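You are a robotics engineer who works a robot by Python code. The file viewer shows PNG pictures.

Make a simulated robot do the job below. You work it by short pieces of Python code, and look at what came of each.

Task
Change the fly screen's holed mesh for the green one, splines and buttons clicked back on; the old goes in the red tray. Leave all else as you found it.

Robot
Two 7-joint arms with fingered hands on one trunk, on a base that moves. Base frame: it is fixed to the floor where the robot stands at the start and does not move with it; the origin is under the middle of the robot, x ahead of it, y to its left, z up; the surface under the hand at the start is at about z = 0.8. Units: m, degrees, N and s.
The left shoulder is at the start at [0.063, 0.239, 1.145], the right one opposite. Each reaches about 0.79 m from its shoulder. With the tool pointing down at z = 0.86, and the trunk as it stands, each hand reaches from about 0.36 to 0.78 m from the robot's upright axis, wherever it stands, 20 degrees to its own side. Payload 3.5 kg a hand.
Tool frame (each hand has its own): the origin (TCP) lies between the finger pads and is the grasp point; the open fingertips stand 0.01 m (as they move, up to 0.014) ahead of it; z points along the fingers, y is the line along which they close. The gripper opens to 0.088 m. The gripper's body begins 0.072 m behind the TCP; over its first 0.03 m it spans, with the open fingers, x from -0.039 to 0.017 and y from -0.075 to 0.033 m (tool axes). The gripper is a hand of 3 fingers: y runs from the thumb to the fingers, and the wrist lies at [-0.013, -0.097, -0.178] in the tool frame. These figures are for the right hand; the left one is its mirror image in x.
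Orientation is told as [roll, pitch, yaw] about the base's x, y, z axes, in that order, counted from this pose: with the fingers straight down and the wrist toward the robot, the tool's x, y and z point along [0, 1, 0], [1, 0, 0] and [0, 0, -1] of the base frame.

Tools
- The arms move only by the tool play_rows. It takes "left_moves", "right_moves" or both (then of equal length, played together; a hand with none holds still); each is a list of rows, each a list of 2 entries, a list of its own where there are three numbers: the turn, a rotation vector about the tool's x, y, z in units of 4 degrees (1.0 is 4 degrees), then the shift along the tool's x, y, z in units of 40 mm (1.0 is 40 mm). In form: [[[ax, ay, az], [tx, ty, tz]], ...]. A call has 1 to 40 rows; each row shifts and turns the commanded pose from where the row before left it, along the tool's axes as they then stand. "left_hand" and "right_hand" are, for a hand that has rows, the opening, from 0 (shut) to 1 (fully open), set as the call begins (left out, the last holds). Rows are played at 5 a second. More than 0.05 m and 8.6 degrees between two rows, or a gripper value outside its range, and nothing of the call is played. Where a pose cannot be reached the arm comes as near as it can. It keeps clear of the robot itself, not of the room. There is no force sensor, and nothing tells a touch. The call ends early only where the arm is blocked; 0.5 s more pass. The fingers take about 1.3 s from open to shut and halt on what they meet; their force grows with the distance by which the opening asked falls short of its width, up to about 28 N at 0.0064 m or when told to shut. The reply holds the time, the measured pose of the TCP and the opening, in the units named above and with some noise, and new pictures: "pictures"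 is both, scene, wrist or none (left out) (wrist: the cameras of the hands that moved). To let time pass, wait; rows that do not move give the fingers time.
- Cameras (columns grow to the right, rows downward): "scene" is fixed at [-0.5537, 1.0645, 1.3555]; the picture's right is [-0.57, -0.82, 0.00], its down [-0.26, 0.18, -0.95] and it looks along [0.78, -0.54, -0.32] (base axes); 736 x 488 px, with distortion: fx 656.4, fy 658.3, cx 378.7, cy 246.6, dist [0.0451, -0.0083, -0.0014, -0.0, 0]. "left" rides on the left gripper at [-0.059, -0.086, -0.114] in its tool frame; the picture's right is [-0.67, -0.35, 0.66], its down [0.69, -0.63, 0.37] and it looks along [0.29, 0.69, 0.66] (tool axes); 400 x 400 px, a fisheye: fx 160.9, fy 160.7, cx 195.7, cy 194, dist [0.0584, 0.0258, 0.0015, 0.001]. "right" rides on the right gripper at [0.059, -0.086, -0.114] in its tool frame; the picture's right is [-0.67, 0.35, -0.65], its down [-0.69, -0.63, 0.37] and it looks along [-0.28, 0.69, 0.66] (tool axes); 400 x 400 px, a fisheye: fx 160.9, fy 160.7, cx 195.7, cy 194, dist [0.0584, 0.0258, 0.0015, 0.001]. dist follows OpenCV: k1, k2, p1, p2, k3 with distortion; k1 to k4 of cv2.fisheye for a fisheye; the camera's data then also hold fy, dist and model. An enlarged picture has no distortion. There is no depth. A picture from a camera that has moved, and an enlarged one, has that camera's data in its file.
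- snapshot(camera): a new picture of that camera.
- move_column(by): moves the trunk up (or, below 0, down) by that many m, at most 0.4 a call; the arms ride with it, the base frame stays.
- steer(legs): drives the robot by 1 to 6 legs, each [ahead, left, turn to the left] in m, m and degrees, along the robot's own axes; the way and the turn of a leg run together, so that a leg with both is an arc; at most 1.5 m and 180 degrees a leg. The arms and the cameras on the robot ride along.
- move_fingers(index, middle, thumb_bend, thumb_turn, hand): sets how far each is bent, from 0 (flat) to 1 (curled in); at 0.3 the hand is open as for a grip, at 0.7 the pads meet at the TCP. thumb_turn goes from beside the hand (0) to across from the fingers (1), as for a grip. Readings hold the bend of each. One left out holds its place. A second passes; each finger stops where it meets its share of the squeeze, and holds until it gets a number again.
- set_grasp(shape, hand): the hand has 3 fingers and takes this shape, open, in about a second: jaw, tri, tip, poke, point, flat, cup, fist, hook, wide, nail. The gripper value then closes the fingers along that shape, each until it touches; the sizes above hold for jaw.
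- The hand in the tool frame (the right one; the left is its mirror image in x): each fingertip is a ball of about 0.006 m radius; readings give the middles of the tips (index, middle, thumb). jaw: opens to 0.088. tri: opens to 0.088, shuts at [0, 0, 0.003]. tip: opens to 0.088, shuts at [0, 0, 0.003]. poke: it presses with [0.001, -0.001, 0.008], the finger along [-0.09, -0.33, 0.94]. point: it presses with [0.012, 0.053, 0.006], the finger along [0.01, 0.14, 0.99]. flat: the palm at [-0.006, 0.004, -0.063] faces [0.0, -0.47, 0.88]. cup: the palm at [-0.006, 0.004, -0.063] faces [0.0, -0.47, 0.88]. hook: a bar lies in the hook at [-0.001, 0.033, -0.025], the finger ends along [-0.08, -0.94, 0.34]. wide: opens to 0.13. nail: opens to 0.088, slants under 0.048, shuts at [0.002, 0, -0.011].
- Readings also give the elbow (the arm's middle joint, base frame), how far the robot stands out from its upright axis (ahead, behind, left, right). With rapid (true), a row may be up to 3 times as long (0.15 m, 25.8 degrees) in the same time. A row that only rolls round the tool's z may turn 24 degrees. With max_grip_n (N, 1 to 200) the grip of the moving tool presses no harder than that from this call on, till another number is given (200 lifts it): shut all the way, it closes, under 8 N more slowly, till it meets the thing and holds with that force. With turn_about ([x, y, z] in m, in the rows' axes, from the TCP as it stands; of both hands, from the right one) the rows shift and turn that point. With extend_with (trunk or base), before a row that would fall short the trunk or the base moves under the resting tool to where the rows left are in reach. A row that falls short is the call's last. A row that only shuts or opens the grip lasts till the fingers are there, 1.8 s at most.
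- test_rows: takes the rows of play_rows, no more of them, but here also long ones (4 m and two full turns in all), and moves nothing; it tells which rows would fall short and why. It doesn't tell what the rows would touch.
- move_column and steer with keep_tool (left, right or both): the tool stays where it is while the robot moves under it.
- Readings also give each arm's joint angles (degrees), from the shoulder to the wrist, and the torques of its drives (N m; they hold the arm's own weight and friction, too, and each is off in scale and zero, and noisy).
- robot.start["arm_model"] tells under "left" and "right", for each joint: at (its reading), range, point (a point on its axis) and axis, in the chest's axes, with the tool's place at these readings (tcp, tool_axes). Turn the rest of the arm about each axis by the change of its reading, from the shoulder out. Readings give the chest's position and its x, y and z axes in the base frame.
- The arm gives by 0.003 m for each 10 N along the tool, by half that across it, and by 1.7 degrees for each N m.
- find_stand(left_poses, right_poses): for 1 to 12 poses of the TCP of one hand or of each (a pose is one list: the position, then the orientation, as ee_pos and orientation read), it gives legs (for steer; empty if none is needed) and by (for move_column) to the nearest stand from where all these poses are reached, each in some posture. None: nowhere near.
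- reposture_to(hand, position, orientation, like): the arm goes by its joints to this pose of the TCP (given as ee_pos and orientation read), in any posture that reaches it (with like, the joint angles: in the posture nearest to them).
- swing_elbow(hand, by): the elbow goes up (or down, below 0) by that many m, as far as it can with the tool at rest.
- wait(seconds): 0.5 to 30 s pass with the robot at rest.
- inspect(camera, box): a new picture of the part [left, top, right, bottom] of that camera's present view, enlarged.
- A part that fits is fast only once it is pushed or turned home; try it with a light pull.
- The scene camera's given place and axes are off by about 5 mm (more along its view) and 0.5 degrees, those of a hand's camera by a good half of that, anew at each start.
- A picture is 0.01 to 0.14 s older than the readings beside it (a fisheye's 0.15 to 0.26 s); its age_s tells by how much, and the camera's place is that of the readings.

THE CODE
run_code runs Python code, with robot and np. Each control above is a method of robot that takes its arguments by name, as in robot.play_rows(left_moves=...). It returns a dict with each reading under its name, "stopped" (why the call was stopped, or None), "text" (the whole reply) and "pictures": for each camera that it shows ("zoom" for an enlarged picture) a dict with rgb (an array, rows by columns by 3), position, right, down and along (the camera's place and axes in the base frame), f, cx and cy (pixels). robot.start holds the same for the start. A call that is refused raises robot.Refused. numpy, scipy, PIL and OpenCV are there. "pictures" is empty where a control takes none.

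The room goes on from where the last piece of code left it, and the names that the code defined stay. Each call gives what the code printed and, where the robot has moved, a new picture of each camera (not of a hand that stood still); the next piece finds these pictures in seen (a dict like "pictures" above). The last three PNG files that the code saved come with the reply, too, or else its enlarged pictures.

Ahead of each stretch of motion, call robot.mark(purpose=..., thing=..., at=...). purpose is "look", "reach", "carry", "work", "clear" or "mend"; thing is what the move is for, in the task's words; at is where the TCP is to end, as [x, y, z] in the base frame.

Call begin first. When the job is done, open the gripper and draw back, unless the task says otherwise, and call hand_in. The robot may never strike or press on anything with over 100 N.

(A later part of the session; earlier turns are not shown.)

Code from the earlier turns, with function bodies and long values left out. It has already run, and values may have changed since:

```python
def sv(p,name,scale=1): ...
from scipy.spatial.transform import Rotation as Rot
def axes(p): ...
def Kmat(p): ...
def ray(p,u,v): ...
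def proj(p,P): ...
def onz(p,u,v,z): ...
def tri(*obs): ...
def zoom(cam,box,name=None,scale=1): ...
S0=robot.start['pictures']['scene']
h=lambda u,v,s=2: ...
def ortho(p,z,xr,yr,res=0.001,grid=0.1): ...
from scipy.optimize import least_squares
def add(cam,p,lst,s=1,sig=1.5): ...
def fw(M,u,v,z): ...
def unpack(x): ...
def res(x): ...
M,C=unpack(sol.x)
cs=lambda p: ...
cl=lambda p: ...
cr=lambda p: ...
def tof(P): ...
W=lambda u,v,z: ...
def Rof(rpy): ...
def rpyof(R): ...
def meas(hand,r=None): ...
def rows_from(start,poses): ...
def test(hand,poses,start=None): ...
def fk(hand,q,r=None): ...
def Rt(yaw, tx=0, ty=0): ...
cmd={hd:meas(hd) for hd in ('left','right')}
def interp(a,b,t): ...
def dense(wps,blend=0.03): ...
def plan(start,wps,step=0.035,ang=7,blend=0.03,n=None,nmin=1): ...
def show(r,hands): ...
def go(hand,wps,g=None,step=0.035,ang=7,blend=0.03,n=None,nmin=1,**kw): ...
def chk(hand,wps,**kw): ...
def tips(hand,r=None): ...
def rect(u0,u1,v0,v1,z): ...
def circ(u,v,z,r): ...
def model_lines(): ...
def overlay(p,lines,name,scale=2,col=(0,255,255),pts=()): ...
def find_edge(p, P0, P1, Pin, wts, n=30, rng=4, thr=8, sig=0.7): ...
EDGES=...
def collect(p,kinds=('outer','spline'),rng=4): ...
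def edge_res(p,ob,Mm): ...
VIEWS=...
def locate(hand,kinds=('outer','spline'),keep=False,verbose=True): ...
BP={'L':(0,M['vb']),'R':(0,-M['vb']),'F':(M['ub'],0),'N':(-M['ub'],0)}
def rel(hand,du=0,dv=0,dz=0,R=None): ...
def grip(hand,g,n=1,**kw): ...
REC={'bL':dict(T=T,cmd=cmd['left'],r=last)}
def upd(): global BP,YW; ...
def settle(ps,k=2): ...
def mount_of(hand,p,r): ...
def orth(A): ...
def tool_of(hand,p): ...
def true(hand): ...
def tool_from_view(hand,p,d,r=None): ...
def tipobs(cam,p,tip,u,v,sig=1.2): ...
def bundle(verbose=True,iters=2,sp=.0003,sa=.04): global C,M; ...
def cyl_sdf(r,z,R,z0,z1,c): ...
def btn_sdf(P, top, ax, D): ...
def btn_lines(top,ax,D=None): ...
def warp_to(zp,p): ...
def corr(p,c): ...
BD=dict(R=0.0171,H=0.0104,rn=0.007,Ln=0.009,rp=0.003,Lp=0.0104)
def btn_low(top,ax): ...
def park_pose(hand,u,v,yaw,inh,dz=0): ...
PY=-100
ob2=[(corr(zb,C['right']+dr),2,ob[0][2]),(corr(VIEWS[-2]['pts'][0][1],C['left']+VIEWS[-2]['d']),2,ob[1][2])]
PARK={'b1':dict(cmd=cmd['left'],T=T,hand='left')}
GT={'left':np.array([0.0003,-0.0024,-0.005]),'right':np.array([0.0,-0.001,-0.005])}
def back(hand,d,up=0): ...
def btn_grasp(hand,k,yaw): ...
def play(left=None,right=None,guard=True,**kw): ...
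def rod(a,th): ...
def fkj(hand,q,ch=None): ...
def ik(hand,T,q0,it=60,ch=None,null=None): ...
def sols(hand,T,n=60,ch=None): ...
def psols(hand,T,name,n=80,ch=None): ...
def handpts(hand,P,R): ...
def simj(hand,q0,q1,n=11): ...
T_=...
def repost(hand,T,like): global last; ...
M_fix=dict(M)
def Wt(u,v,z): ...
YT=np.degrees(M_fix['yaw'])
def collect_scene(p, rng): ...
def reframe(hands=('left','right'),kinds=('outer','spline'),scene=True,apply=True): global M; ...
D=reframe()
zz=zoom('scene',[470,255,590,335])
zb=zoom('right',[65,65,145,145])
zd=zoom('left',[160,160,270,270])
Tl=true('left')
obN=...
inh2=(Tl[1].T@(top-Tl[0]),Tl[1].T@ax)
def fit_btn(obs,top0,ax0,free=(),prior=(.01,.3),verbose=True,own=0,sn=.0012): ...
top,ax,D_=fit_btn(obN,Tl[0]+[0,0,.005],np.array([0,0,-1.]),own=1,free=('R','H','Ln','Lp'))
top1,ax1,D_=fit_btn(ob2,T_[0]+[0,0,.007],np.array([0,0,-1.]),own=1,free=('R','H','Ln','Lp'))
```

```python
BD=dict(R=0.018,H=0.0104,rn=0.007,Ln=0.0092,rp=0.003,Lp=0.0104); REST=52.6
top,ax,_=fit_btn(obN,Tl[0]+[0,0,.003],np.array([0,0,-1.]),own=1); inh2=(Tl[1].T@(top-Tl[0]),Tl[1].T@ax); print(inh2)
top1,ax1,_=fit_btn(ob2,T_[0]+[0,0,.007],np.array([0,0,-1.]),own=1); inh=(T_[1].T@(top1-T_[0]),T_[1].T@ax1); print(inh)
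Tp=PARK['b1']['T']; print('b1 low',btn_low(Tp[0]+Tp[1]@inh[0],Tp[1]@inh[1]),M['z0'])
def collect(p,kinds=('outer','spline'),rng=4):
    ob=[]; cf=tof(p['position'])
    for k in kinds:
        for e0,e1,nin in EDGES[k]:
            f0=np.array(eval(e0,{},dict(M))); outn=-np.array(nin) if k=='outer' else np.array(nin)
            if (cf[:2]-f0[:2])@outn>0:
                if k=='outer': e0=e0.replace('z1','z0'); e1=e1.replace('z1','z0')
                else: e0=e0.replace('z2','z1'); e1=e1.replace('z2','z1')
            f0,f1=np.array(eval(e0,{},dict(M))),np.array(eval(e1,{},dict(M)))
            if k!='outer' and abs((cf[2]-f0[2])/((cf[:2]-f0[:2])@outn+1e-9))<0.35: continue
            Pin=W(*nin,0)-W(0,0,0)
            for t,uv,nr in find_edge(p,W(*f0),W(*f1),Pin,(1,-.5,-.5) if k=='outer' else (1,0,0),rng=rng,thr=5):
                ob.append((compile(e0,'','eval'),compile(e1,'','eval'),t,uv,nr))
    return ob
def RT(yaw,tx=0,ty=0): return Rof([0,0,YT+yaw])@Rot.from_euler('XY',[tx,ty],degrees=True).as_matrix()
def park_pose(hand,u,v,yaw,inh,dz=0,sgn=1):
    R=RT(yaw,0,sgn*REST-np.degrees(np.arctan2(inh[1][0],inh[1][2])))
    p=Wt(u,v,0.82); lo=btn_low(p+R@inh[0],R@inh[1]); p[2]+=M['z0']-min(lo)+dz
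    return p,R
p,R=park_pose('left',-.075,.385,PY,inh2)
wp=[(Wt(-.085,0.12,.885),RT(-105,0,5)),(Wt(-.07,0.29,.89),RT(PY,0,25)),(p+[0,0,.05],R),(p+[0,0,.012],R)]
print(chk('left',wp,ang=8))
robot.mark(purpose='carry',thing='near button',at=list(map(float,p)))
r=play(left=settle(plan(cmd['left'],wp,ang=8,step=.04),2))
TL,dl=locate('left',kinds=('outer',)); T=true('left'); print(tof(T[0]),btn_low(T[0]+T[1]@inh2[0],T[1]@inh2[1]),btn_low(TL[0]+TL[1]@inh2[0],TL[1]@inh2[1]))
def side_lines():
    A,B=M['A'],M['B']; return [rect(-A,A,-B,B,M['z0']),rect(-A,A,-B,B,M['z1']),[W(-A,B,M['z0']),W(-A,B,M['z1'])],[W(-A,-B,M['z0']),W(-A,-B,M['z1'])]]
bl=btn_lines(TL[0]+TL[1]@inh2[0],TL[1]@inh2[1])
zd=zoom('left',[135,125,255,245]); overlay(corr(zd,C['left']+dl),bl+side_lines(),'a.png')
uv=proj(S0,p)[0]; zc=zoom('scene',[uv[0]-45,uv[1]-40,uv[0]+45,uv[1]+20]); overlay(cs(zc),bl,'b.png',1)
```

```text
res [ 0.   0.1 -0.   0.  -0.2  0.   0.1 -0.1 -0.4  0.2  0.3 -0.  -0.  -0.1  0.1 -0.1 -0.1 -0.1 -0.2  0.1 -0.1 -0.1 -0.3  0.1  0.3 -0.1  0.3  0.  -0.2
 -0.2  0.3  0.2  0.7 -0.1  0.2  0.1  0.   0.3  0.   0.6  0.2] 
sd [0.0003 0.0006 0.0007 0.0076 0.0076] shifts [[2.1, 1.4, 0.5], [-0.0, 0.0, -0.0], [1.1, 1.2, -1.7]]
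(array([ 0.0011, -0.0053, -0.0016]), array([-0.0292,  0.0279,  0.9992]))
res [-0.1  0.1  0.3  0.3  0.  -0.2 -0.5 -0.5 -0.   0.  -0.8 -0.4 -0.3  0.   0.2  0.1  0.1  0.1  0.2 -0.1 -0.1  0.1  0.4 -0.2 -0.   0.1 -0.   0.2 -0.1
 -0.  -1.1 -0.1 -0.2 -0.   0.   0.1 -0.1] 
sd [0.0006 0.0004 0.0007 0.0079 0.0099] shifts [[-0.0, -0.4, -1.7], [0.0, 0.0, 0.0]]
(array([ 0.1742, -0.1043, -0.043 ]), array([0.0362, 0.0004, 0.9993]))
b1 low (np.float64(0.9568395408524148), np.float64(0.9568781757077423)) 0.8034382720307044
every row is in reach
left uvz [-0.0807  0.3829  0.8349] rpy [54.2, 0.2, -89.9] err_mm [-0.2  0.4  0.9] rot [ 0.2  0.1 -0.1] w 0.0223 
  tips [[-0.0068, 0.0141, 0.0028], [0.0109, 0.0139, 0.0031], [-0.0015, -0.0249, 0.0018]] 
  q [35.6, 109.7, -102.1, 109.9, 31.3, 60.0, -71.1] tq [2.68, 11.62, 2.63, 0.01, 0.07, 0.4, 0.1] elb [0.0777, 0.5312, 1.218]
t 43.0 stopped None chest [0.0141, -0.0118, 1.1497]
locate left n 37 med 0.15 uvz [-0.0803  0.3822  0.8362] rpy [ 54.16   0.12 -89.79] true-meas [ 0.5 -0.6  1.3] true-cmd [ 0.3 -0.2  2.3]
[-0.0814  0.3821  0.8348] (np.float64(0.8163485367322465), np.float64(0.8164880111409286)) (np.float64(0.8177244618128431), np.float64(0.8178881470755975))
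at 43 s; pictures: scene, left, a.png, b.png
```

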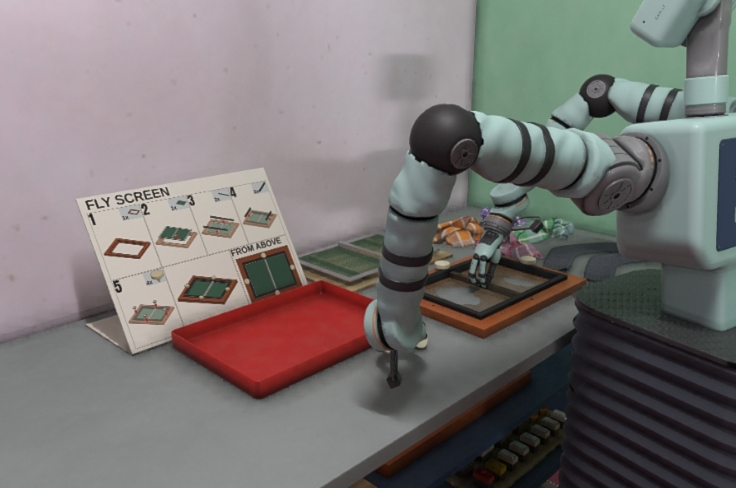

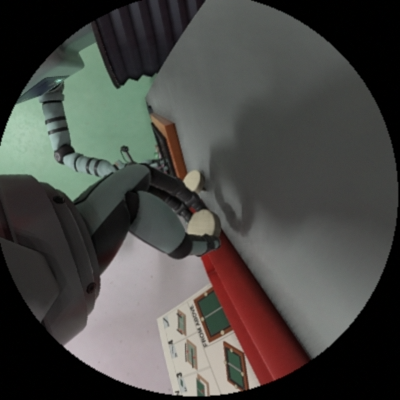

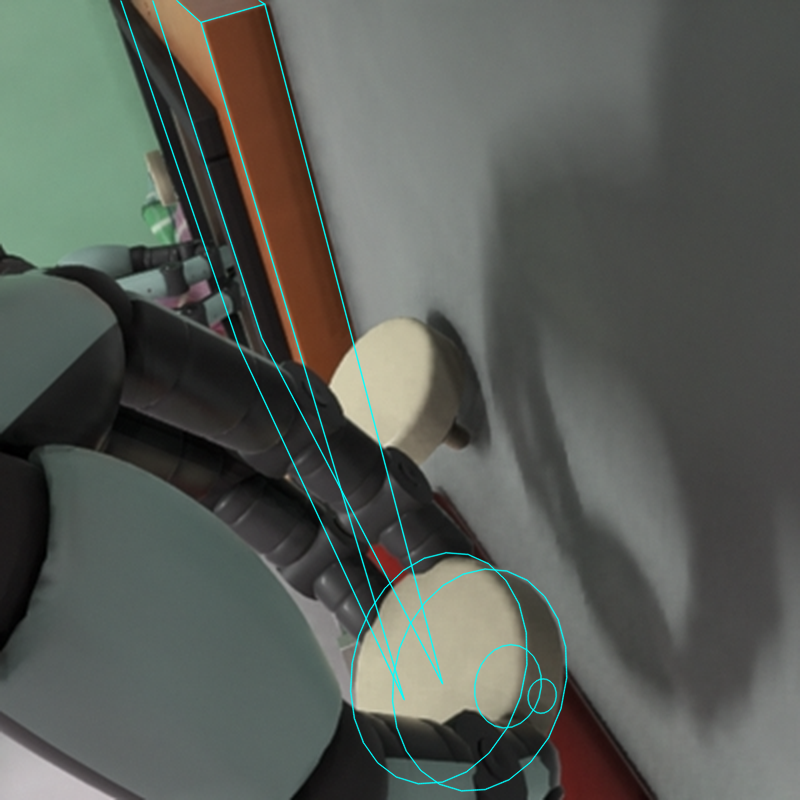

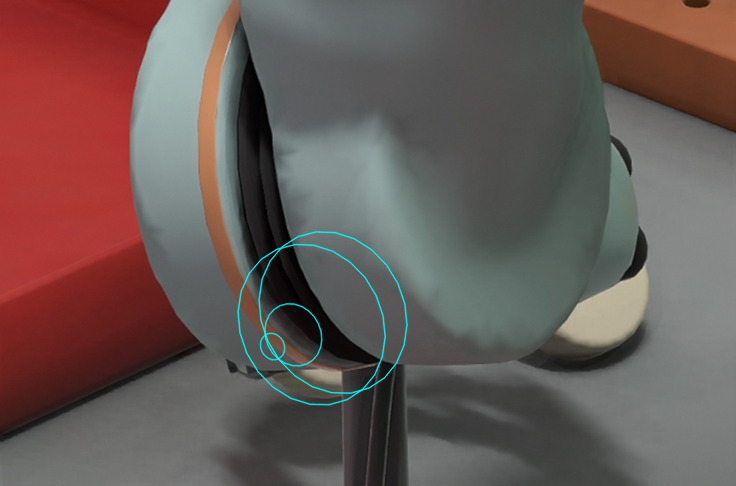

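```python
T_=tool_from_view('left',VIEWS[-2]['p'],VIEWS[-2]['d']); inh=(T_[1].T@(top1-T_[0]),T_[1].T@ax1); print(inh,'b1 low',btn_low(Tp[0]+Tp[1]@inh[0],Tp[1]@inh[1])); PARK['b1']['inh']=inh
r=play(left=plan(cmd['left'],[rel('left',0,0,-0.0147)],step=0.006))
PARK['b2']=dict(cmd=cmd['left'],hand='left',inh=inh2)
robot.mark(purpose='clear',thing='near button',at=list(map(float,cmd['left'][0]-0.04*cmd['left'][1][:,2])))
r=grip('left',0.6,n=2)
T=true('left'); PARK['b2']['T']=T; print(btn_low(T[0]+T[1]@inh2[0],T[1]@inh2[1]))
zd=zoom('left',[160,160,270,270]); PARK['b2']['z1']=zd; overlay(cl(zd),btn_lines(T[0]+T[1]@inh2[0],T[1]@inh2[1]),'a.png')
GT['left']=np.array([0.0008,-0.0015,-0.0028])
pg,Rg=btn_grasp('left','F',-90)
wp=[back('left',0.03,0.03),(Wt(0.03,.25,.90),Rt(-92,0,20)),(pg+[0,0,.05],Rg),(pg+[0,0,.02],Rg)]
print(chk('left',wp+[(pg,Rg)],ang=8,step=.04))
```

```text
(array([ 0.0002, -0.0015, -0.0068]), array([ 0.0382, -0.0033,  0.9992])) b1 low (np.float64(0.800097158808091), np.float64(0.8001862296284585))
left uvz [-0.0808  0.3827  0.8183] rpy [54.2, 0.1, -89.9] err_mm [-0.3  0.2 -1. ] rot [ 0.1  0.1 -0.1] w 0.0223 
  tips [[-0.0068, 0.0141, 0.0028], [0.0109, 0.0139, 0.0031], [-0.0015, -0.0249, 0.0018]] 
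  q [34.7, 106.9, -102.4, 107.8, 32.3, 60.7, -73.1] tq [1.88, 12.11, 2.46, -0.06, 0.12, 0.37, 0.06] elb [0.0855, 0.5351, 1.2076]
t 44.1 stopped None chest [0.0142, -0.0117, 1.1497]
left uvz [-0.0808  0.3828  0.8185] rpy [54.2, 0.2, -89.9] err_mm [-0.3  0.3 -0.8] rot [ 0.2  0.1 -0.1] w 0.0535 
  tips [[-0.0053, 0.0322, 0.0038], [0.0091, 0.0325, 0.004], [0.0002, -0.0341, 0.0027]] 
  q [34.7, 107.0, -102.4, 107.8, 32.3, 60.6, -73.0] tq [2.17, 11.32, 2.56, -0.16, 0.05, 0.46, 0.06] elb [0.0855, 0.5351, 1.2076]
t 45.7 stopped None chest [0.0141, -0.0118, 1.1497]
(np.float64(0.8016265504154426), np.float64(0.8018281198544956))
every row is in reach
at 46 s; pictures: scene, left, a.png
```

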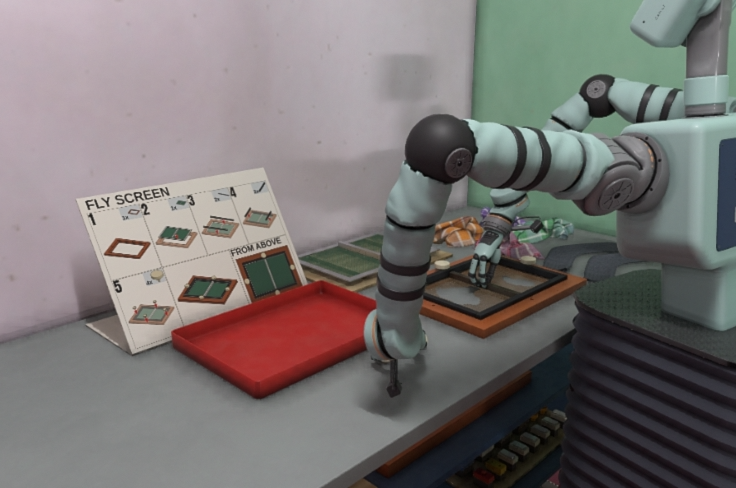

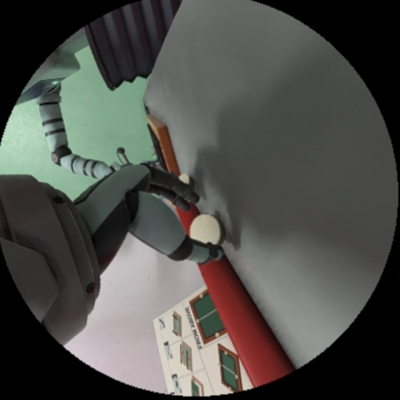

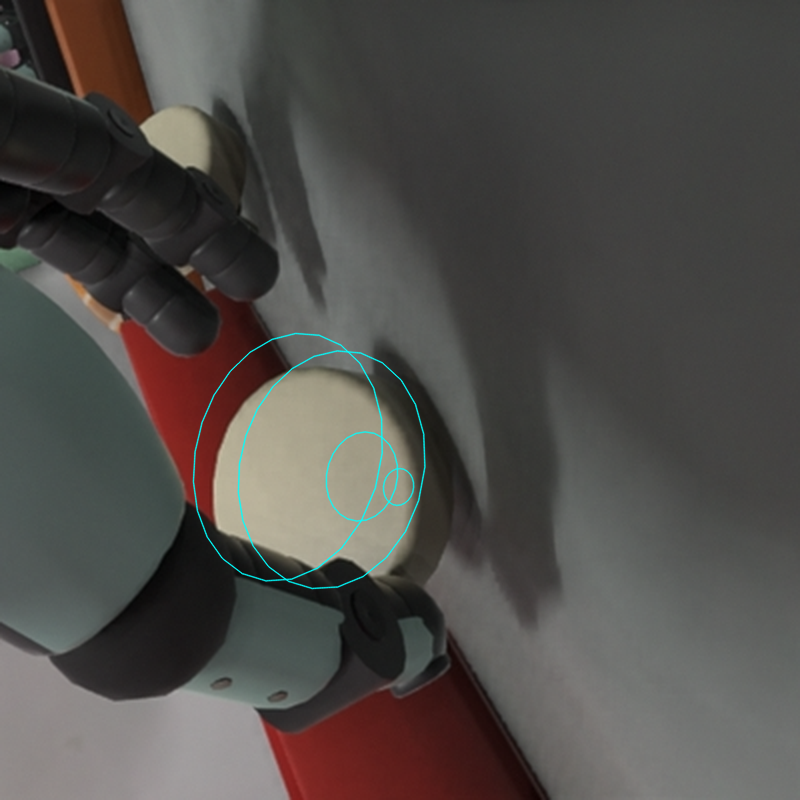

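```python
import time
time.sleep(1.0)
zd=zoom('left',[160,160,270,270]); overlay(cl(zd),btn_lines(T[0]+T[1]@inh2[0],T[1]@inh2[1]),'a.png'); print(zd['age_s'])
```

```text
0.237
at 46 s; pictures: a.png
```

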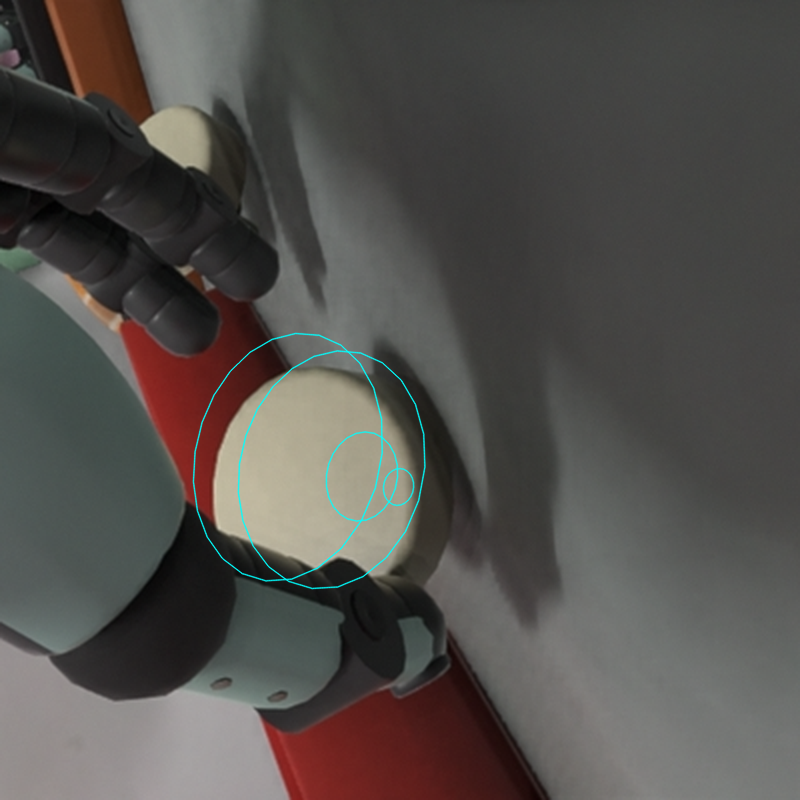

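```python
robot.mark(purpose='reach',thing='far button',at=list(map(float,pg)))
ps=plan(cmd['left'],wp,ang=8,step=.04)
r=play(left=[cmd['left']]+settle(ps,2),lg=0.68)
TL,dl=locate('left')
zd=zoom('left',[160,160,270,270]); overlay(corr(zd,C['left']+dl),model_lines(),'a.png')
zoom('scene',[365,315,455,375],'b.png')
```

```text
left uvz [ 0.1244 -0.0015  0.8584] rpy [-0.1, -0.2, -80.5] err_mm [ 1.6  0.3 -0.2] rot [-0.2  0.1  0. ] w 0.0599 
  tips [[-0.0054, 0.0359, 0.0039], [0.0084, 0.0349, 0.0041], [0.0004, -0.0367, 0.0027]] 
  q [69.3, 47.5, -63.9, 77.8, -93.5, 64.0, 114.7] tq [13.71, 6.07, 6.27, 1.52, 0.19, -0.13, 0.11] elb [0.3225, 0.3822, 1.0727]
t 49.7 stopped None chest [0.0154, -0.013, 1.1496]
locate left n 91 med 0.09 uvz [ 0.1229 -0.001   0.8588] rpy [ -0.31  -0.28 -80.44] true-meas [-1.6  0.2  0.4] true-cmd [0.1 0.5 0.2]
at 50 s; pictures: scene, left, a.png, b.png
```

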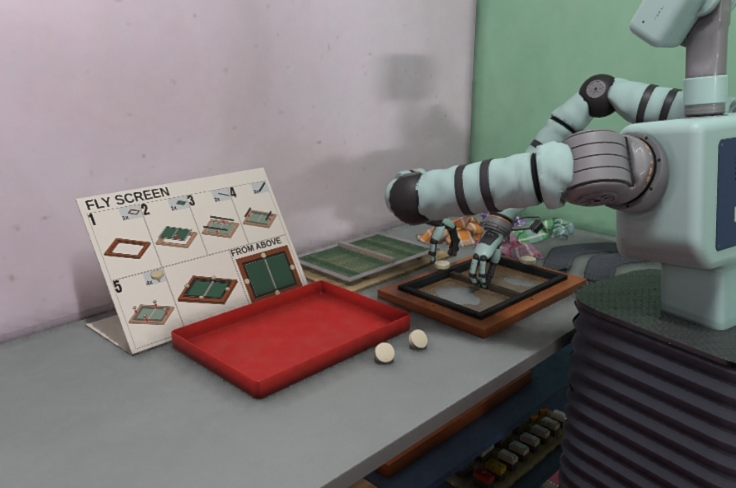

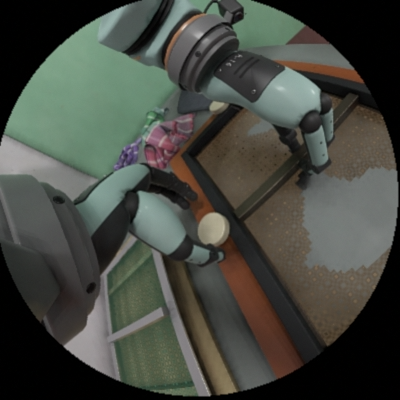

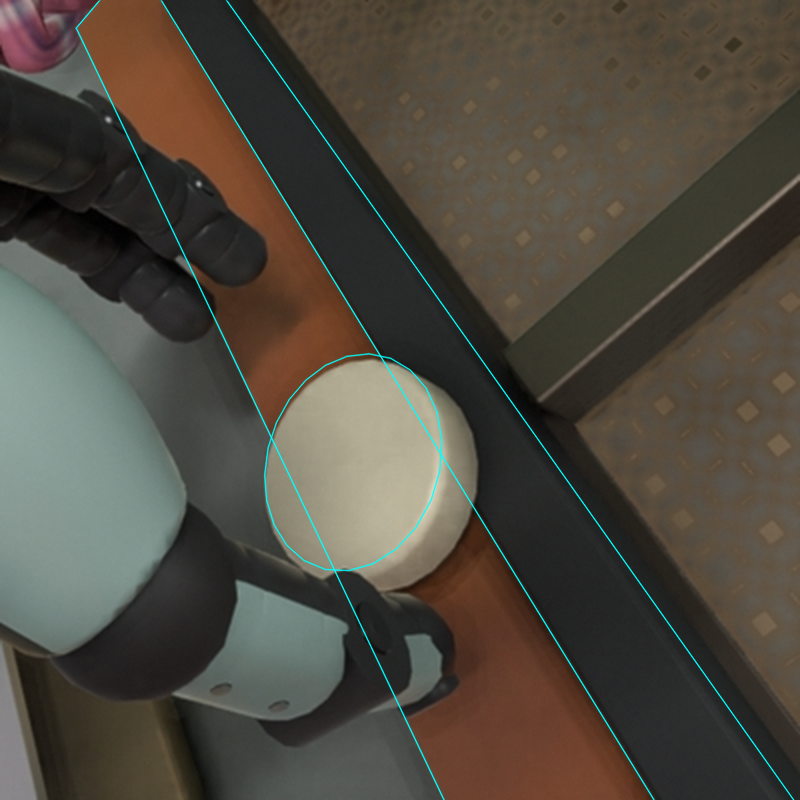

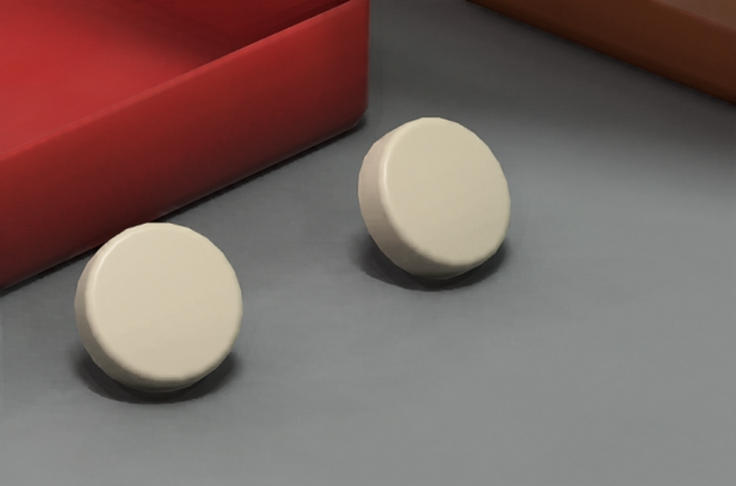

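```python
b_=TL[0]-cmd['left'][0]; b_[2]=-0.0005
r=play(left=plan(cmd['left'],[(pg-b_+W(0,0.0006,0)-W(0,0,0),Rg)],step=.01),lg=0.56)
r=grip('left',0,max_grip_n=20)
TL,dl=locate('left'); T0=true('left')
zd=zoom('left',[160,160,270,270]); overlay(corr(zd,C['left']+dl),model_lines(),'a.png'); REC['bF']=dict(T=T0,TL=TL,cmd=cmd['left'],z0=zd)
robot.mark(purpose='work',thing='far button',at=list(map(float,cmd['left'][0]+[0,0,0.03])))
r=play(left=plan(cmd['left'],[rel('left',0,0,0.009)],n=3))
T1=true('left'); print(tof(T0[0]),tof(T1[0]),tof(true('right')[0]))
zz=zoom('scene',[400,235,490,295]); overlay(cs(zz),model_lines(),'c.png',1)
```

```text
left uvz [ 0.1229 -0.001   0.8383] rpy [-0.1, -0.3, -80.5] err_mm [ 0.2  0.4 -0.8] rot [-0.3  0.   0. ] w 0.0483 
  tips [[-0.0052, 0.0293, 0.0043], [0.0089, 0.031, 0.0035], [-0.0003, -0.0309, 0.0016]] 
  q [67.8, 46.2, -64.2, 76.3, -93.6, 62.5, 113.6] tq [13.27, 5.96, 6.09, 1.58, 0.16, -0.11, 0.04] elb [0.3219, 0.3791, 1.0661]
t 50.8 stopped None chest [0.0156, -0.013, 1.1496]
left uvz [ 0.1223 -0.0029  0.8397] rpy [-0.2, -0.5, -80.5] err_mm [-0.1 -1.6  0.6] rot [-0.5  0.1  0. ] w 0.0288 
  tips [[-0.0053, 0.0193, 0.0042], [0.0099, 0.0213, 0.0035], [0.0002, -0.0233, 0.003]] 
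  q [67.8, 46.2, -64.1, 76.4, -93.5, 62.4, 113.7] tq [12.29, 6.48, 4.84, 0.5, -0.31, -0.02, 0.01] elb [0.3219, 0.3791, 1.0661]
t 52.1 stopped None chest [0.0157, -0.0133, 1.1496]
locate left n 71 med 0.1 uvz [ 0.1222 -0.0022  0.8391] rpy [ -0.22  -0.37 -80.33] true-meas [-0.2  0.6 -0.6] true-cmd [-0.3 -0.9 -0. ]
left uvz [ 0.1234 -0.0001  0.8474] rpy [0.0, -0.3, -80.5] err_mm [ 0.6  1.3 -0.7] rot [-0.3 -0.   0. ] w 0.0268 
  tips [[-0.0063, 0.0179, 0.0033], [0.0096, 0.0198, 0.0032], [0.0001, -0.0201, 0.0022]] 
  q [68.4, 46.9, -64.1, 77.4, -93.7, 63.0, 114.4] tq [14.49, 6.3, 6.38, 1.42, 0.2, 0.05, 0.08] elb [0.3224, 0.3857, 1.0688]
t 53.2 stopped None chest [0.0158, -0.0132, 1.1496]
[ 0.1234 -0.0026  0.8399] [ 0.124  -0.0014  0.848 ] [-0.0003 -0.0013  0.8227]
at 53 s; pictures: scene, left, a.png, c.png
```

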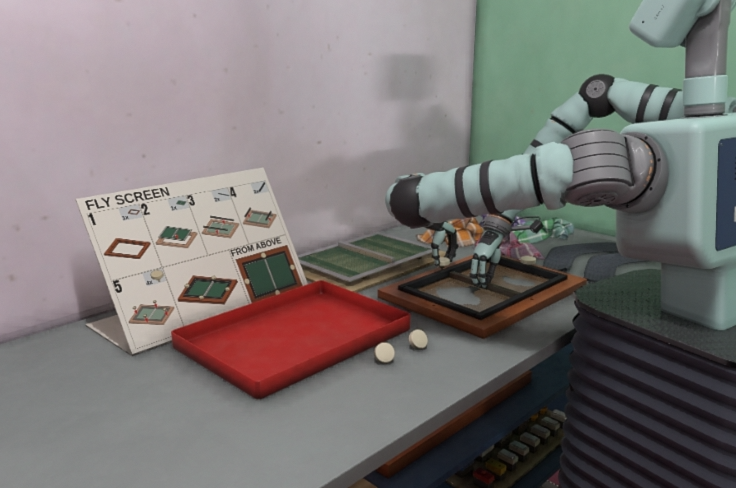

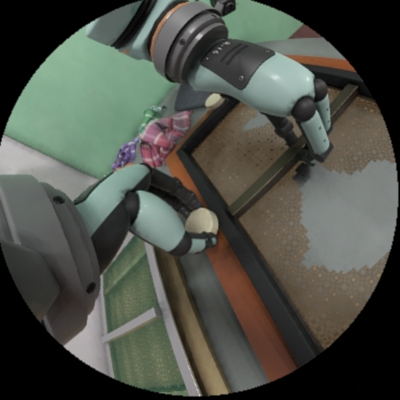

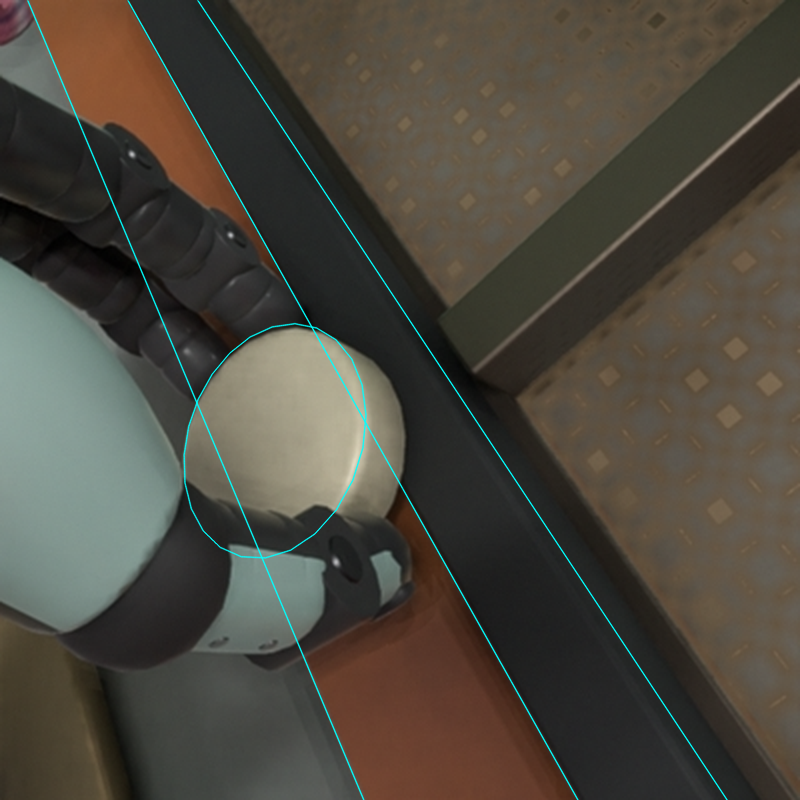

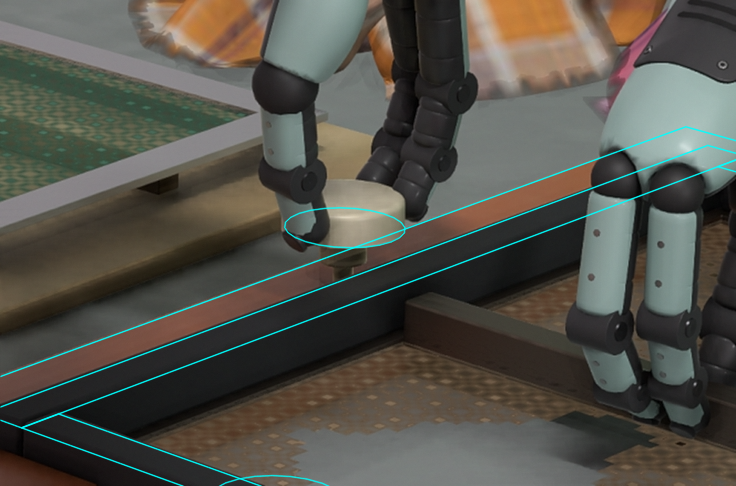

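```python
inh3=(np.array([0.0014,-0.0015,-0.0015]),np.array([0,0,1.]))
p,R=park_pose('left',-.075,.47,PY,inh3)
wp=[rel('left',0,0,0.045),(Wt(0.03,0.27,.90),RT(-95,0,20)),(p+[0,0,.055],R),(p+[0,0,.012],R)]
robot.mark(purpose='carry',thing='far button',at=list(map(float,p)))
r=play(left=settle(plan(cmd['left'],wp,ang=8,step=.04,blend=.025),2))
TL,dl=locate('left',kinds=('outer',)); T=true('left'); print(tof(T[0]),btn_low(T[0]+T[1]@inh3[0],T[1]@inh3[1]),btn_low(TL[0]+TL[1]@inh3[0],TL[1]@inh3[1]))
bl=btn_lines(TL[0]+TL[1]@inh3[0],TL[1]@inh3[1])
zd=zoom('left',[135,125,255,245]); overlay(corr(zd,C['left']+dl),bl+side_lines(),'a.png')
uv=proj(S0,p)[0]; zc=zoom('scene',[uv[0]-45,uv[1]-40,uv[0]+45,uv[1]+20]); overlay(cs(zc),bl,'b.png',1)
```

```text
left uvz [-0.0818  0.4662  0.8337] rpy [52.5, -0.2, -90.0] err_mm [-0.1 -1.3 -0. ] rot [-0.2  0.1 -0.2] w 0.0253 
  tips [[-0.0052, 0.0175, 0.0031], [0.01, 0.0186, 0.0029], [-0.0008, -0.0212, 0.0023]] 
  q [14.9, 107.3, -84.1, 91.2, 19.1, 75.8, -63.6] tq [1.76, 14.49, 2.45, -1.42, 0.15, 0.39, 0.08] elb [0.0747, 0.535, 1.2037]
t 57.4 stopped None chest [0.0141, -0.0118, 1.1491]
locate left n 42 med 0.23 uvz [-0.081   0.4662  0.8355] rpy [ 52.53  -0.27 -89.93] true-meas [0.8 0.1 1.8] true-cmd [ 0.8 -1.2  1.7]
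[-0.0814  0.4663  0.834 ] (np.float64(0.8156940740102151), np.float64(0.8158338638989845)) (np.float64(0.8171782099042636), np.float64(0.8173574019379137))
at 57 s; pictures: scene, left, a.png, b.png
```

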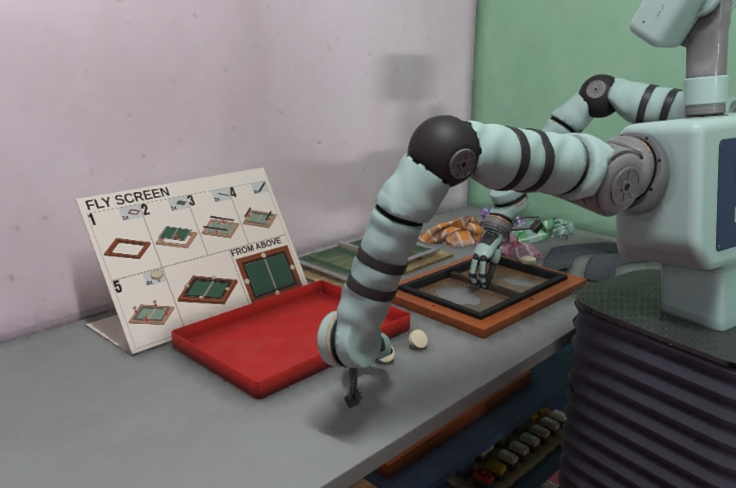

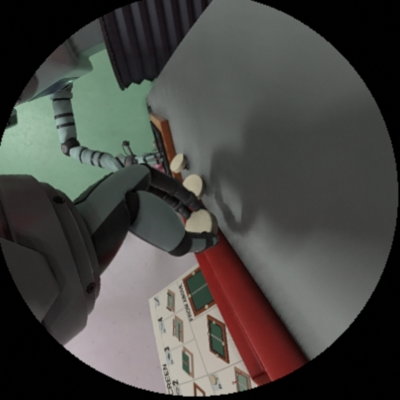

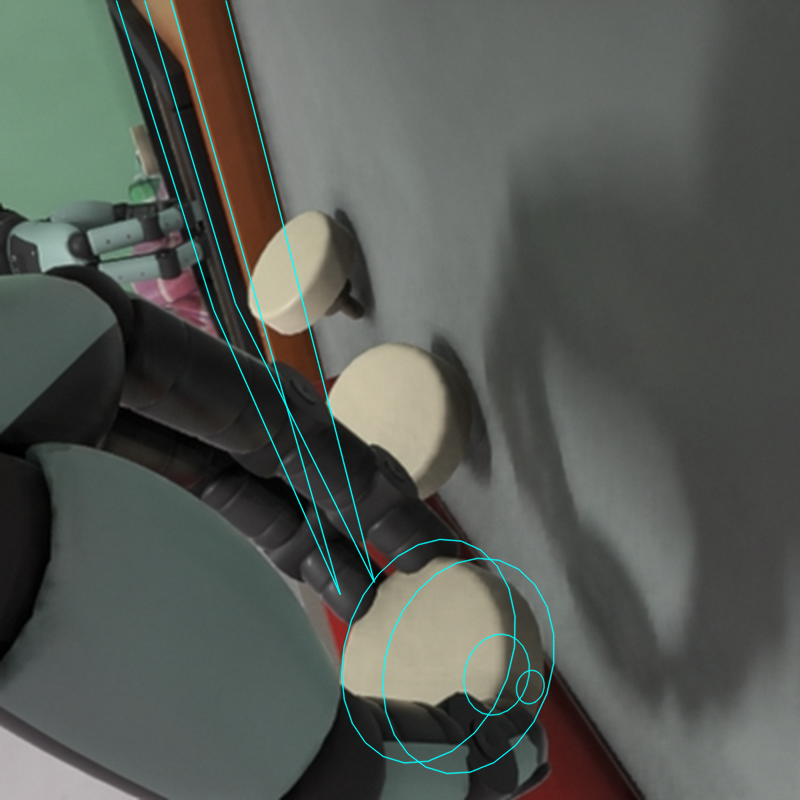

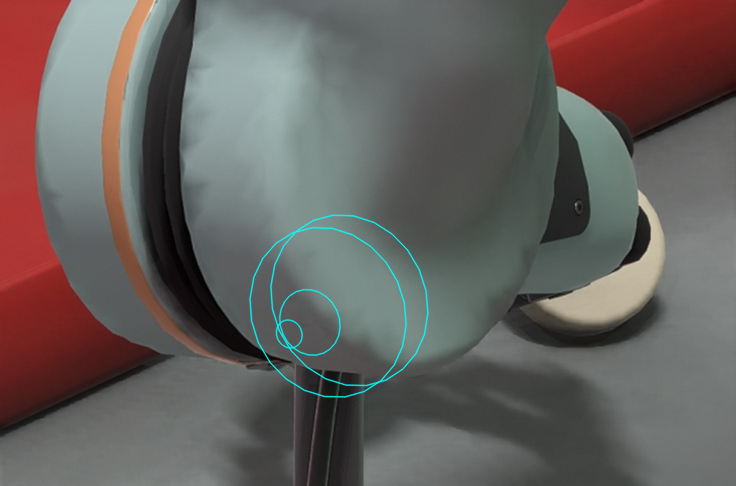

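```python
zd=zoom('left',[175,195,235,255],'a.png',2)
```

```text
at 57 s; pictures: a.png
```

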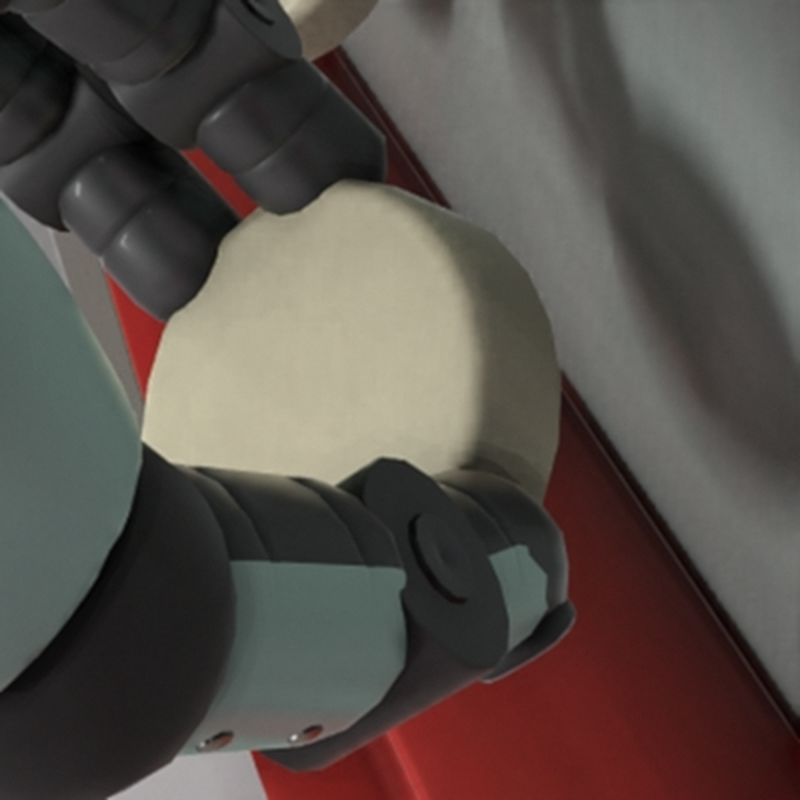

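```python
def fit_btn(obs,top0,ax0,prior=(.01,.3),verbose=True,own=0,sn=.0012,ground=None):
    rays=[(j,0)+ray(o[0],*h(u,v,o[1])) for j,o in enumerate(obs) for u,v in o[2]]+[(j,1)+ray(o[0],*h(u,v,o[1])) for j,o in enumerate(obs) if len(o)>3 for u,v in o[3]]
    e1=np.cross(ax0,[.6,.8,0.01]); e1/=np.linalg.norm(e1); e2=np.cross(ax0,e1)
    def un(x):
        ax=ax0+x[3]*e1+x[4]*e2; return top0+x[:3],ax/np.linalg.norm(ax)
    def res(x):
        top,ax=un(x); r=[]; N=x[5:].reshape(-1,3)
        for j,k,o,d in rays:
            o=o+(N[j] if j!=own else 0)
            if k==0:
                t=(top-o)@d+np.linspace(-.035,.035,700); r.append(btn_sdf(o+t[:,None]*d,top,ax,BD).min()/.00025)
            else:
                c=top+ax*.0003; X=o+d*((c-o)@ax)/(d@ax); r.append((np.linalg.norm(X-c)-(BD['R']-.0003))/.0004)
        r=np.array(r); r=np.sign(r)*np.sqrt(np.log1p((r/2)**2))*2
        g=[] if ground is None else [(btn_low(top,ax)[0]-ground)/.001,(np.degrees(np.arccos(-ax[2]))-REST)/.7]
        return np.r_[r,x[:3]/prior[0],x[3:5]/prior[1],x[5:]/sn,g]
    s=least_squares(res,np.zeros(5+3*len(obs)),x_scale=[.001]*3+[.05]*2+[.001]*(3*len(obs)))
    top,ax=un(s.x); fit_btn.N=s.x[5:].reshape(-1,3)
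    if verbose: print('res',np.round(s.fun[:len(rays)]*.25,1),'\nsd',np.sqrt(np.diag(np.linalg.inv(s.jac.T@s.jac)))[:5],'shifts',np.round(fit_btn.N*1000,1).tolist())
    return top,ax
T=true('left')
top,ax=fit_btn([(cl(zd),2,[(350,180),(385,185),(440,207),(495,233),(530,280),(552,330),(561,385),(557,450),(546,497),(250,212),(225,238),(165,328),(150,385),(143,430)],[(430,225),(462,275),(478,340),(480,400),(470,450)])],T[0]+T[1]@inh3[0],T[1]@inh3[1])
inh3=(T[1].T@(top-T[0]),T[1].T@ax); print(inh3,np.degrees(np.arccos(-ax[2])),btn_low(TL[0]+TL[1]@inh3[0],TL[1]@inh3[1]))
overlay(cl(zd),btn_lines(top,ax),'a.png')
```

```text
res [-0.1  0.   0.   0.2 -0.1  0.   0.  -0.  -0.   0.1 -0.2  0.1 -0.   0.  -0.1 -0.  -0.   0.1 -0. ] 
sd [0.0014 0.001  0.0004 0.015  0.0227] shifts [[0.0, 0.0, 0.0]]
(array([ 0.0042, -0.0027, -0.0011]), array([-0.0564,  0.0092,  0.9984])) 49.20476378147282 (np.float64(0.8193038269379969), np.float64(0.818093659407244))
at 57 s; pictures: a.png
```

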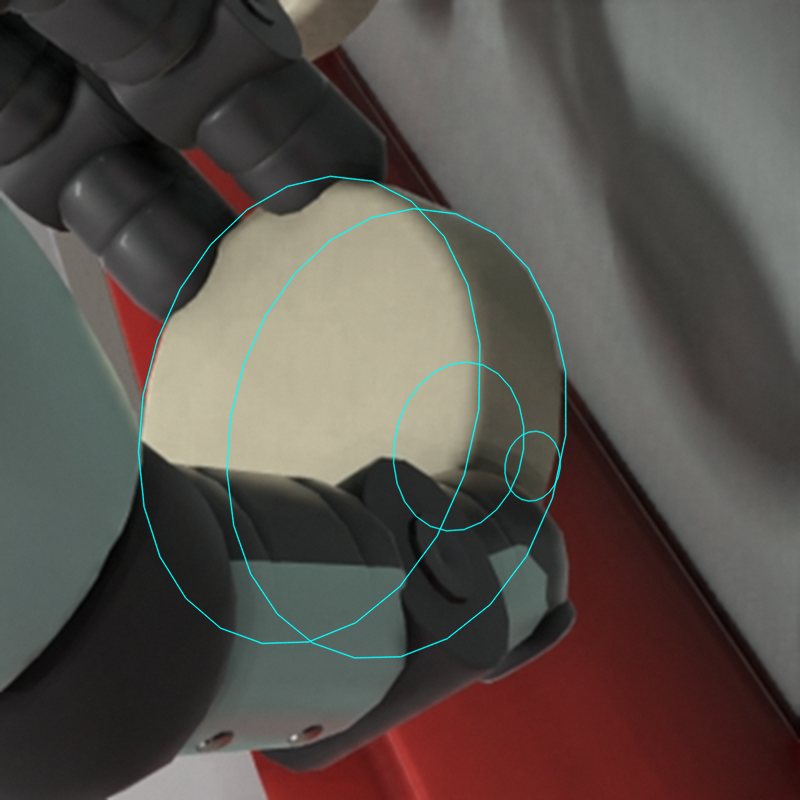

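```python
R2=cmd['left'][1]@Rot.from_euler('Y',3.3,degrees=True).as_matrix(); Rl=TL[1]@Rot.from_euler('Y',3.3,degrees=True).as_matrix()
gap=min(btn_low(TL[0]+Rl@inh3[0],Rl@inh3[1]))-M['z0']; print(gap)
r=play(left=plan(cmd['left'],[rel('left',0,0,-gap-0.0003,R2)],step=0.006))
PARK['b3']=dict(cmd=cmd['left'],hand='left',inh=inh3)
robot.mark(purpose='clear',thing='far button',at=list(map(float,cmd['left'][0]-0.04*cmd['left'][1][:,2])))
r=grip('left',0.62,n=2)
T=true('left'); PARK['b3']['T']=T; print(btn_low(T[0]+T[1]@inh3[0],T[1]@inh3[1]))
zd=zoom('left',[160,160,270,270]); PARK['b3']['z1']=zd; overlay(cl(zd),btn_lines(T[0]+T[1]@inh3[0],T[1]@inh3[1]),'a.png')
```

```text
0.015769015937689645
left uvz [-0.0808  0.4668  0.8186] rpy [56.0, -0.1, -89.8] err_mm [ 0.8 -0.6  0.9] rot [-0.1 -0.1  0. ] w 0.026 
  tips [[-0.0052, 0.0175, 0.0031], [0.0102, 0.0204, 0.0029], [0.0005, -0.0208, 0.0019]] 
  q [13.5, 103.4, -84.5, 88.4, 21.1, 78.4, -69.8] tq [1.3, 14.65, 2.15, -1.24, 0.21, 0.39, 0.02] elb [0.0777, 0.5398, 1.1846]
t 58.7 stopped None chest [0.0146, -0.0116, 1.1491]
left uvz [-0.081   0.4668  0.8188] rpy [56.0, -0.1, -89.8] err_mm [ 0.6 -0.6  1.1] rot [-0.1 -0.1  0. ] w 0.0536 
  tips [[-0.0049, 0.0337, 0.0034], [0.0096, 0.0323, 0.0032], [-0.0001, -0.0341, 0.0035]] 
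  q [13.5, 103.4, -84.5, 88.5, 21.2, 78.3, -69.8] tq [1.73, 13.88, 2.02, -1.52, 0.14, 0.45, 0.05] elb [0.0777, 0.5398, 1.1846]
t 60.5 stopped None chest [0.0142, -0.0117, 1.1491]
(np.float64(0.8025801415079918), np.float64(0.8028124417841279))
at 60 s; pictures: scene, left, a.png
```

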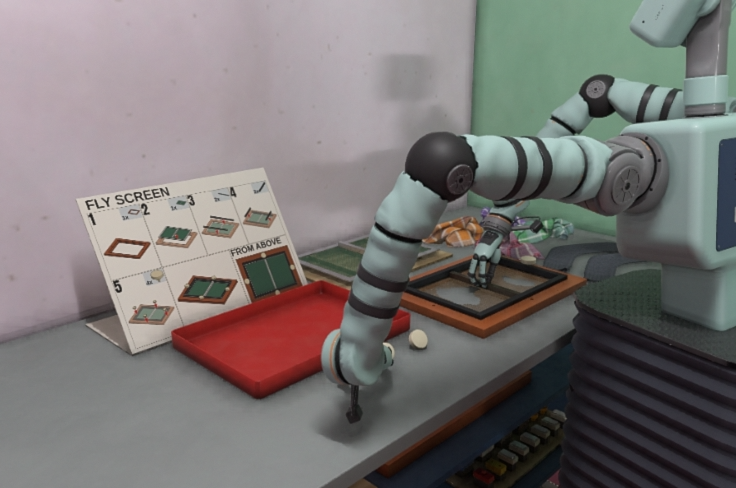

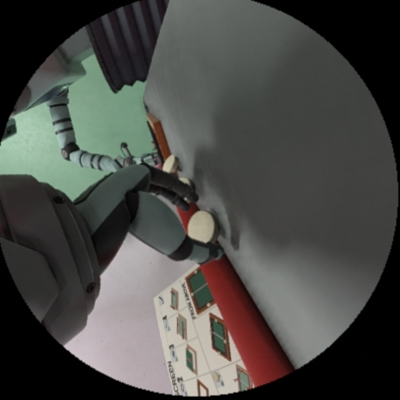

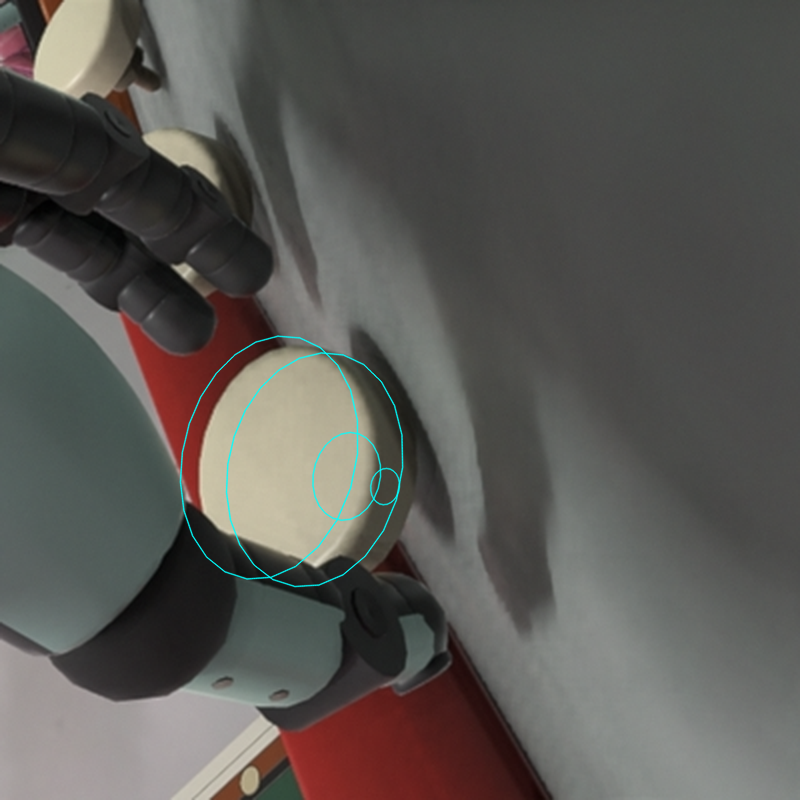

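```python
sv_=M['b']-M['w']/2; su_=M['a']-M['w']/2
GS={'left':np.array([0.001,-0.0015,0]),'right':np.array([-0.001,-0.001,0])}
def sp_grasp(hand,u,v,yaw,z):
    R=Rt(yaw); return W(u,v,z)-R@GS[hand],R
pg,Rg=sp_grasp('left',0,sv_,-90,M['z1']+0.008)
wp=[back('left',0.03,0.035),(Wt(-0.02,.28,.895),Rt(-92,0,18)),(pg+[0,0,.045],Rg),(pg+[0,0,.018],Rg)]
print(chk('left',wp+[(pg,Rg)],ang=8,step=.04))
robot.mark(purpose='reach',thing='left short spline',at=list(map(float,pg)))
ps=plan(cmd['left'],wp,ang=8,step=.04)
r=play(left=settle(ps,2))
TL,dl=locate('left')
zd=zoom('left',[160,160,270,270]); overlay(corr(zd,C['left']+dl),model_lines()[:5],'a.png')
zoom('scene',[335,315,440,385],'b.png')
```

```text
every row is in reach
left uvz [-0.0005  0.1541  0.849 ] rpy [0.0, 0.1, -80.4] err_mm [0.5 0.  0.8] rot [0.1 0.  0.1] w 0.0537 
  tips [[-0.0049, 0.0337, 0.0034], [0.0096, 0.0323, 0.0032], [-0.0001, -0.0341, 0.0035]] 
  q [36.3, 75.8, -42.9, 112.8, -94.9, 61.3, 113.8] tq [7.76, 9.15, 6.28, 1.47, 0.31, -0.15, 0.02] elb [0.1759, 0.5134, 1.0796]
t 64.0 stopped None chest [0.0154, -0.012, 1.1503]
locate left n 142 med 0.11 uvz [-0.0022  0.1526  0.8483] rpy [ -0.12   0.28 -80.48] true-meas [-1.4 -1.8 -0.7] true-cmd [-0.9 -1.7  0. ]
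at 64 s; pictures: scene, left, a.png, b.png
```

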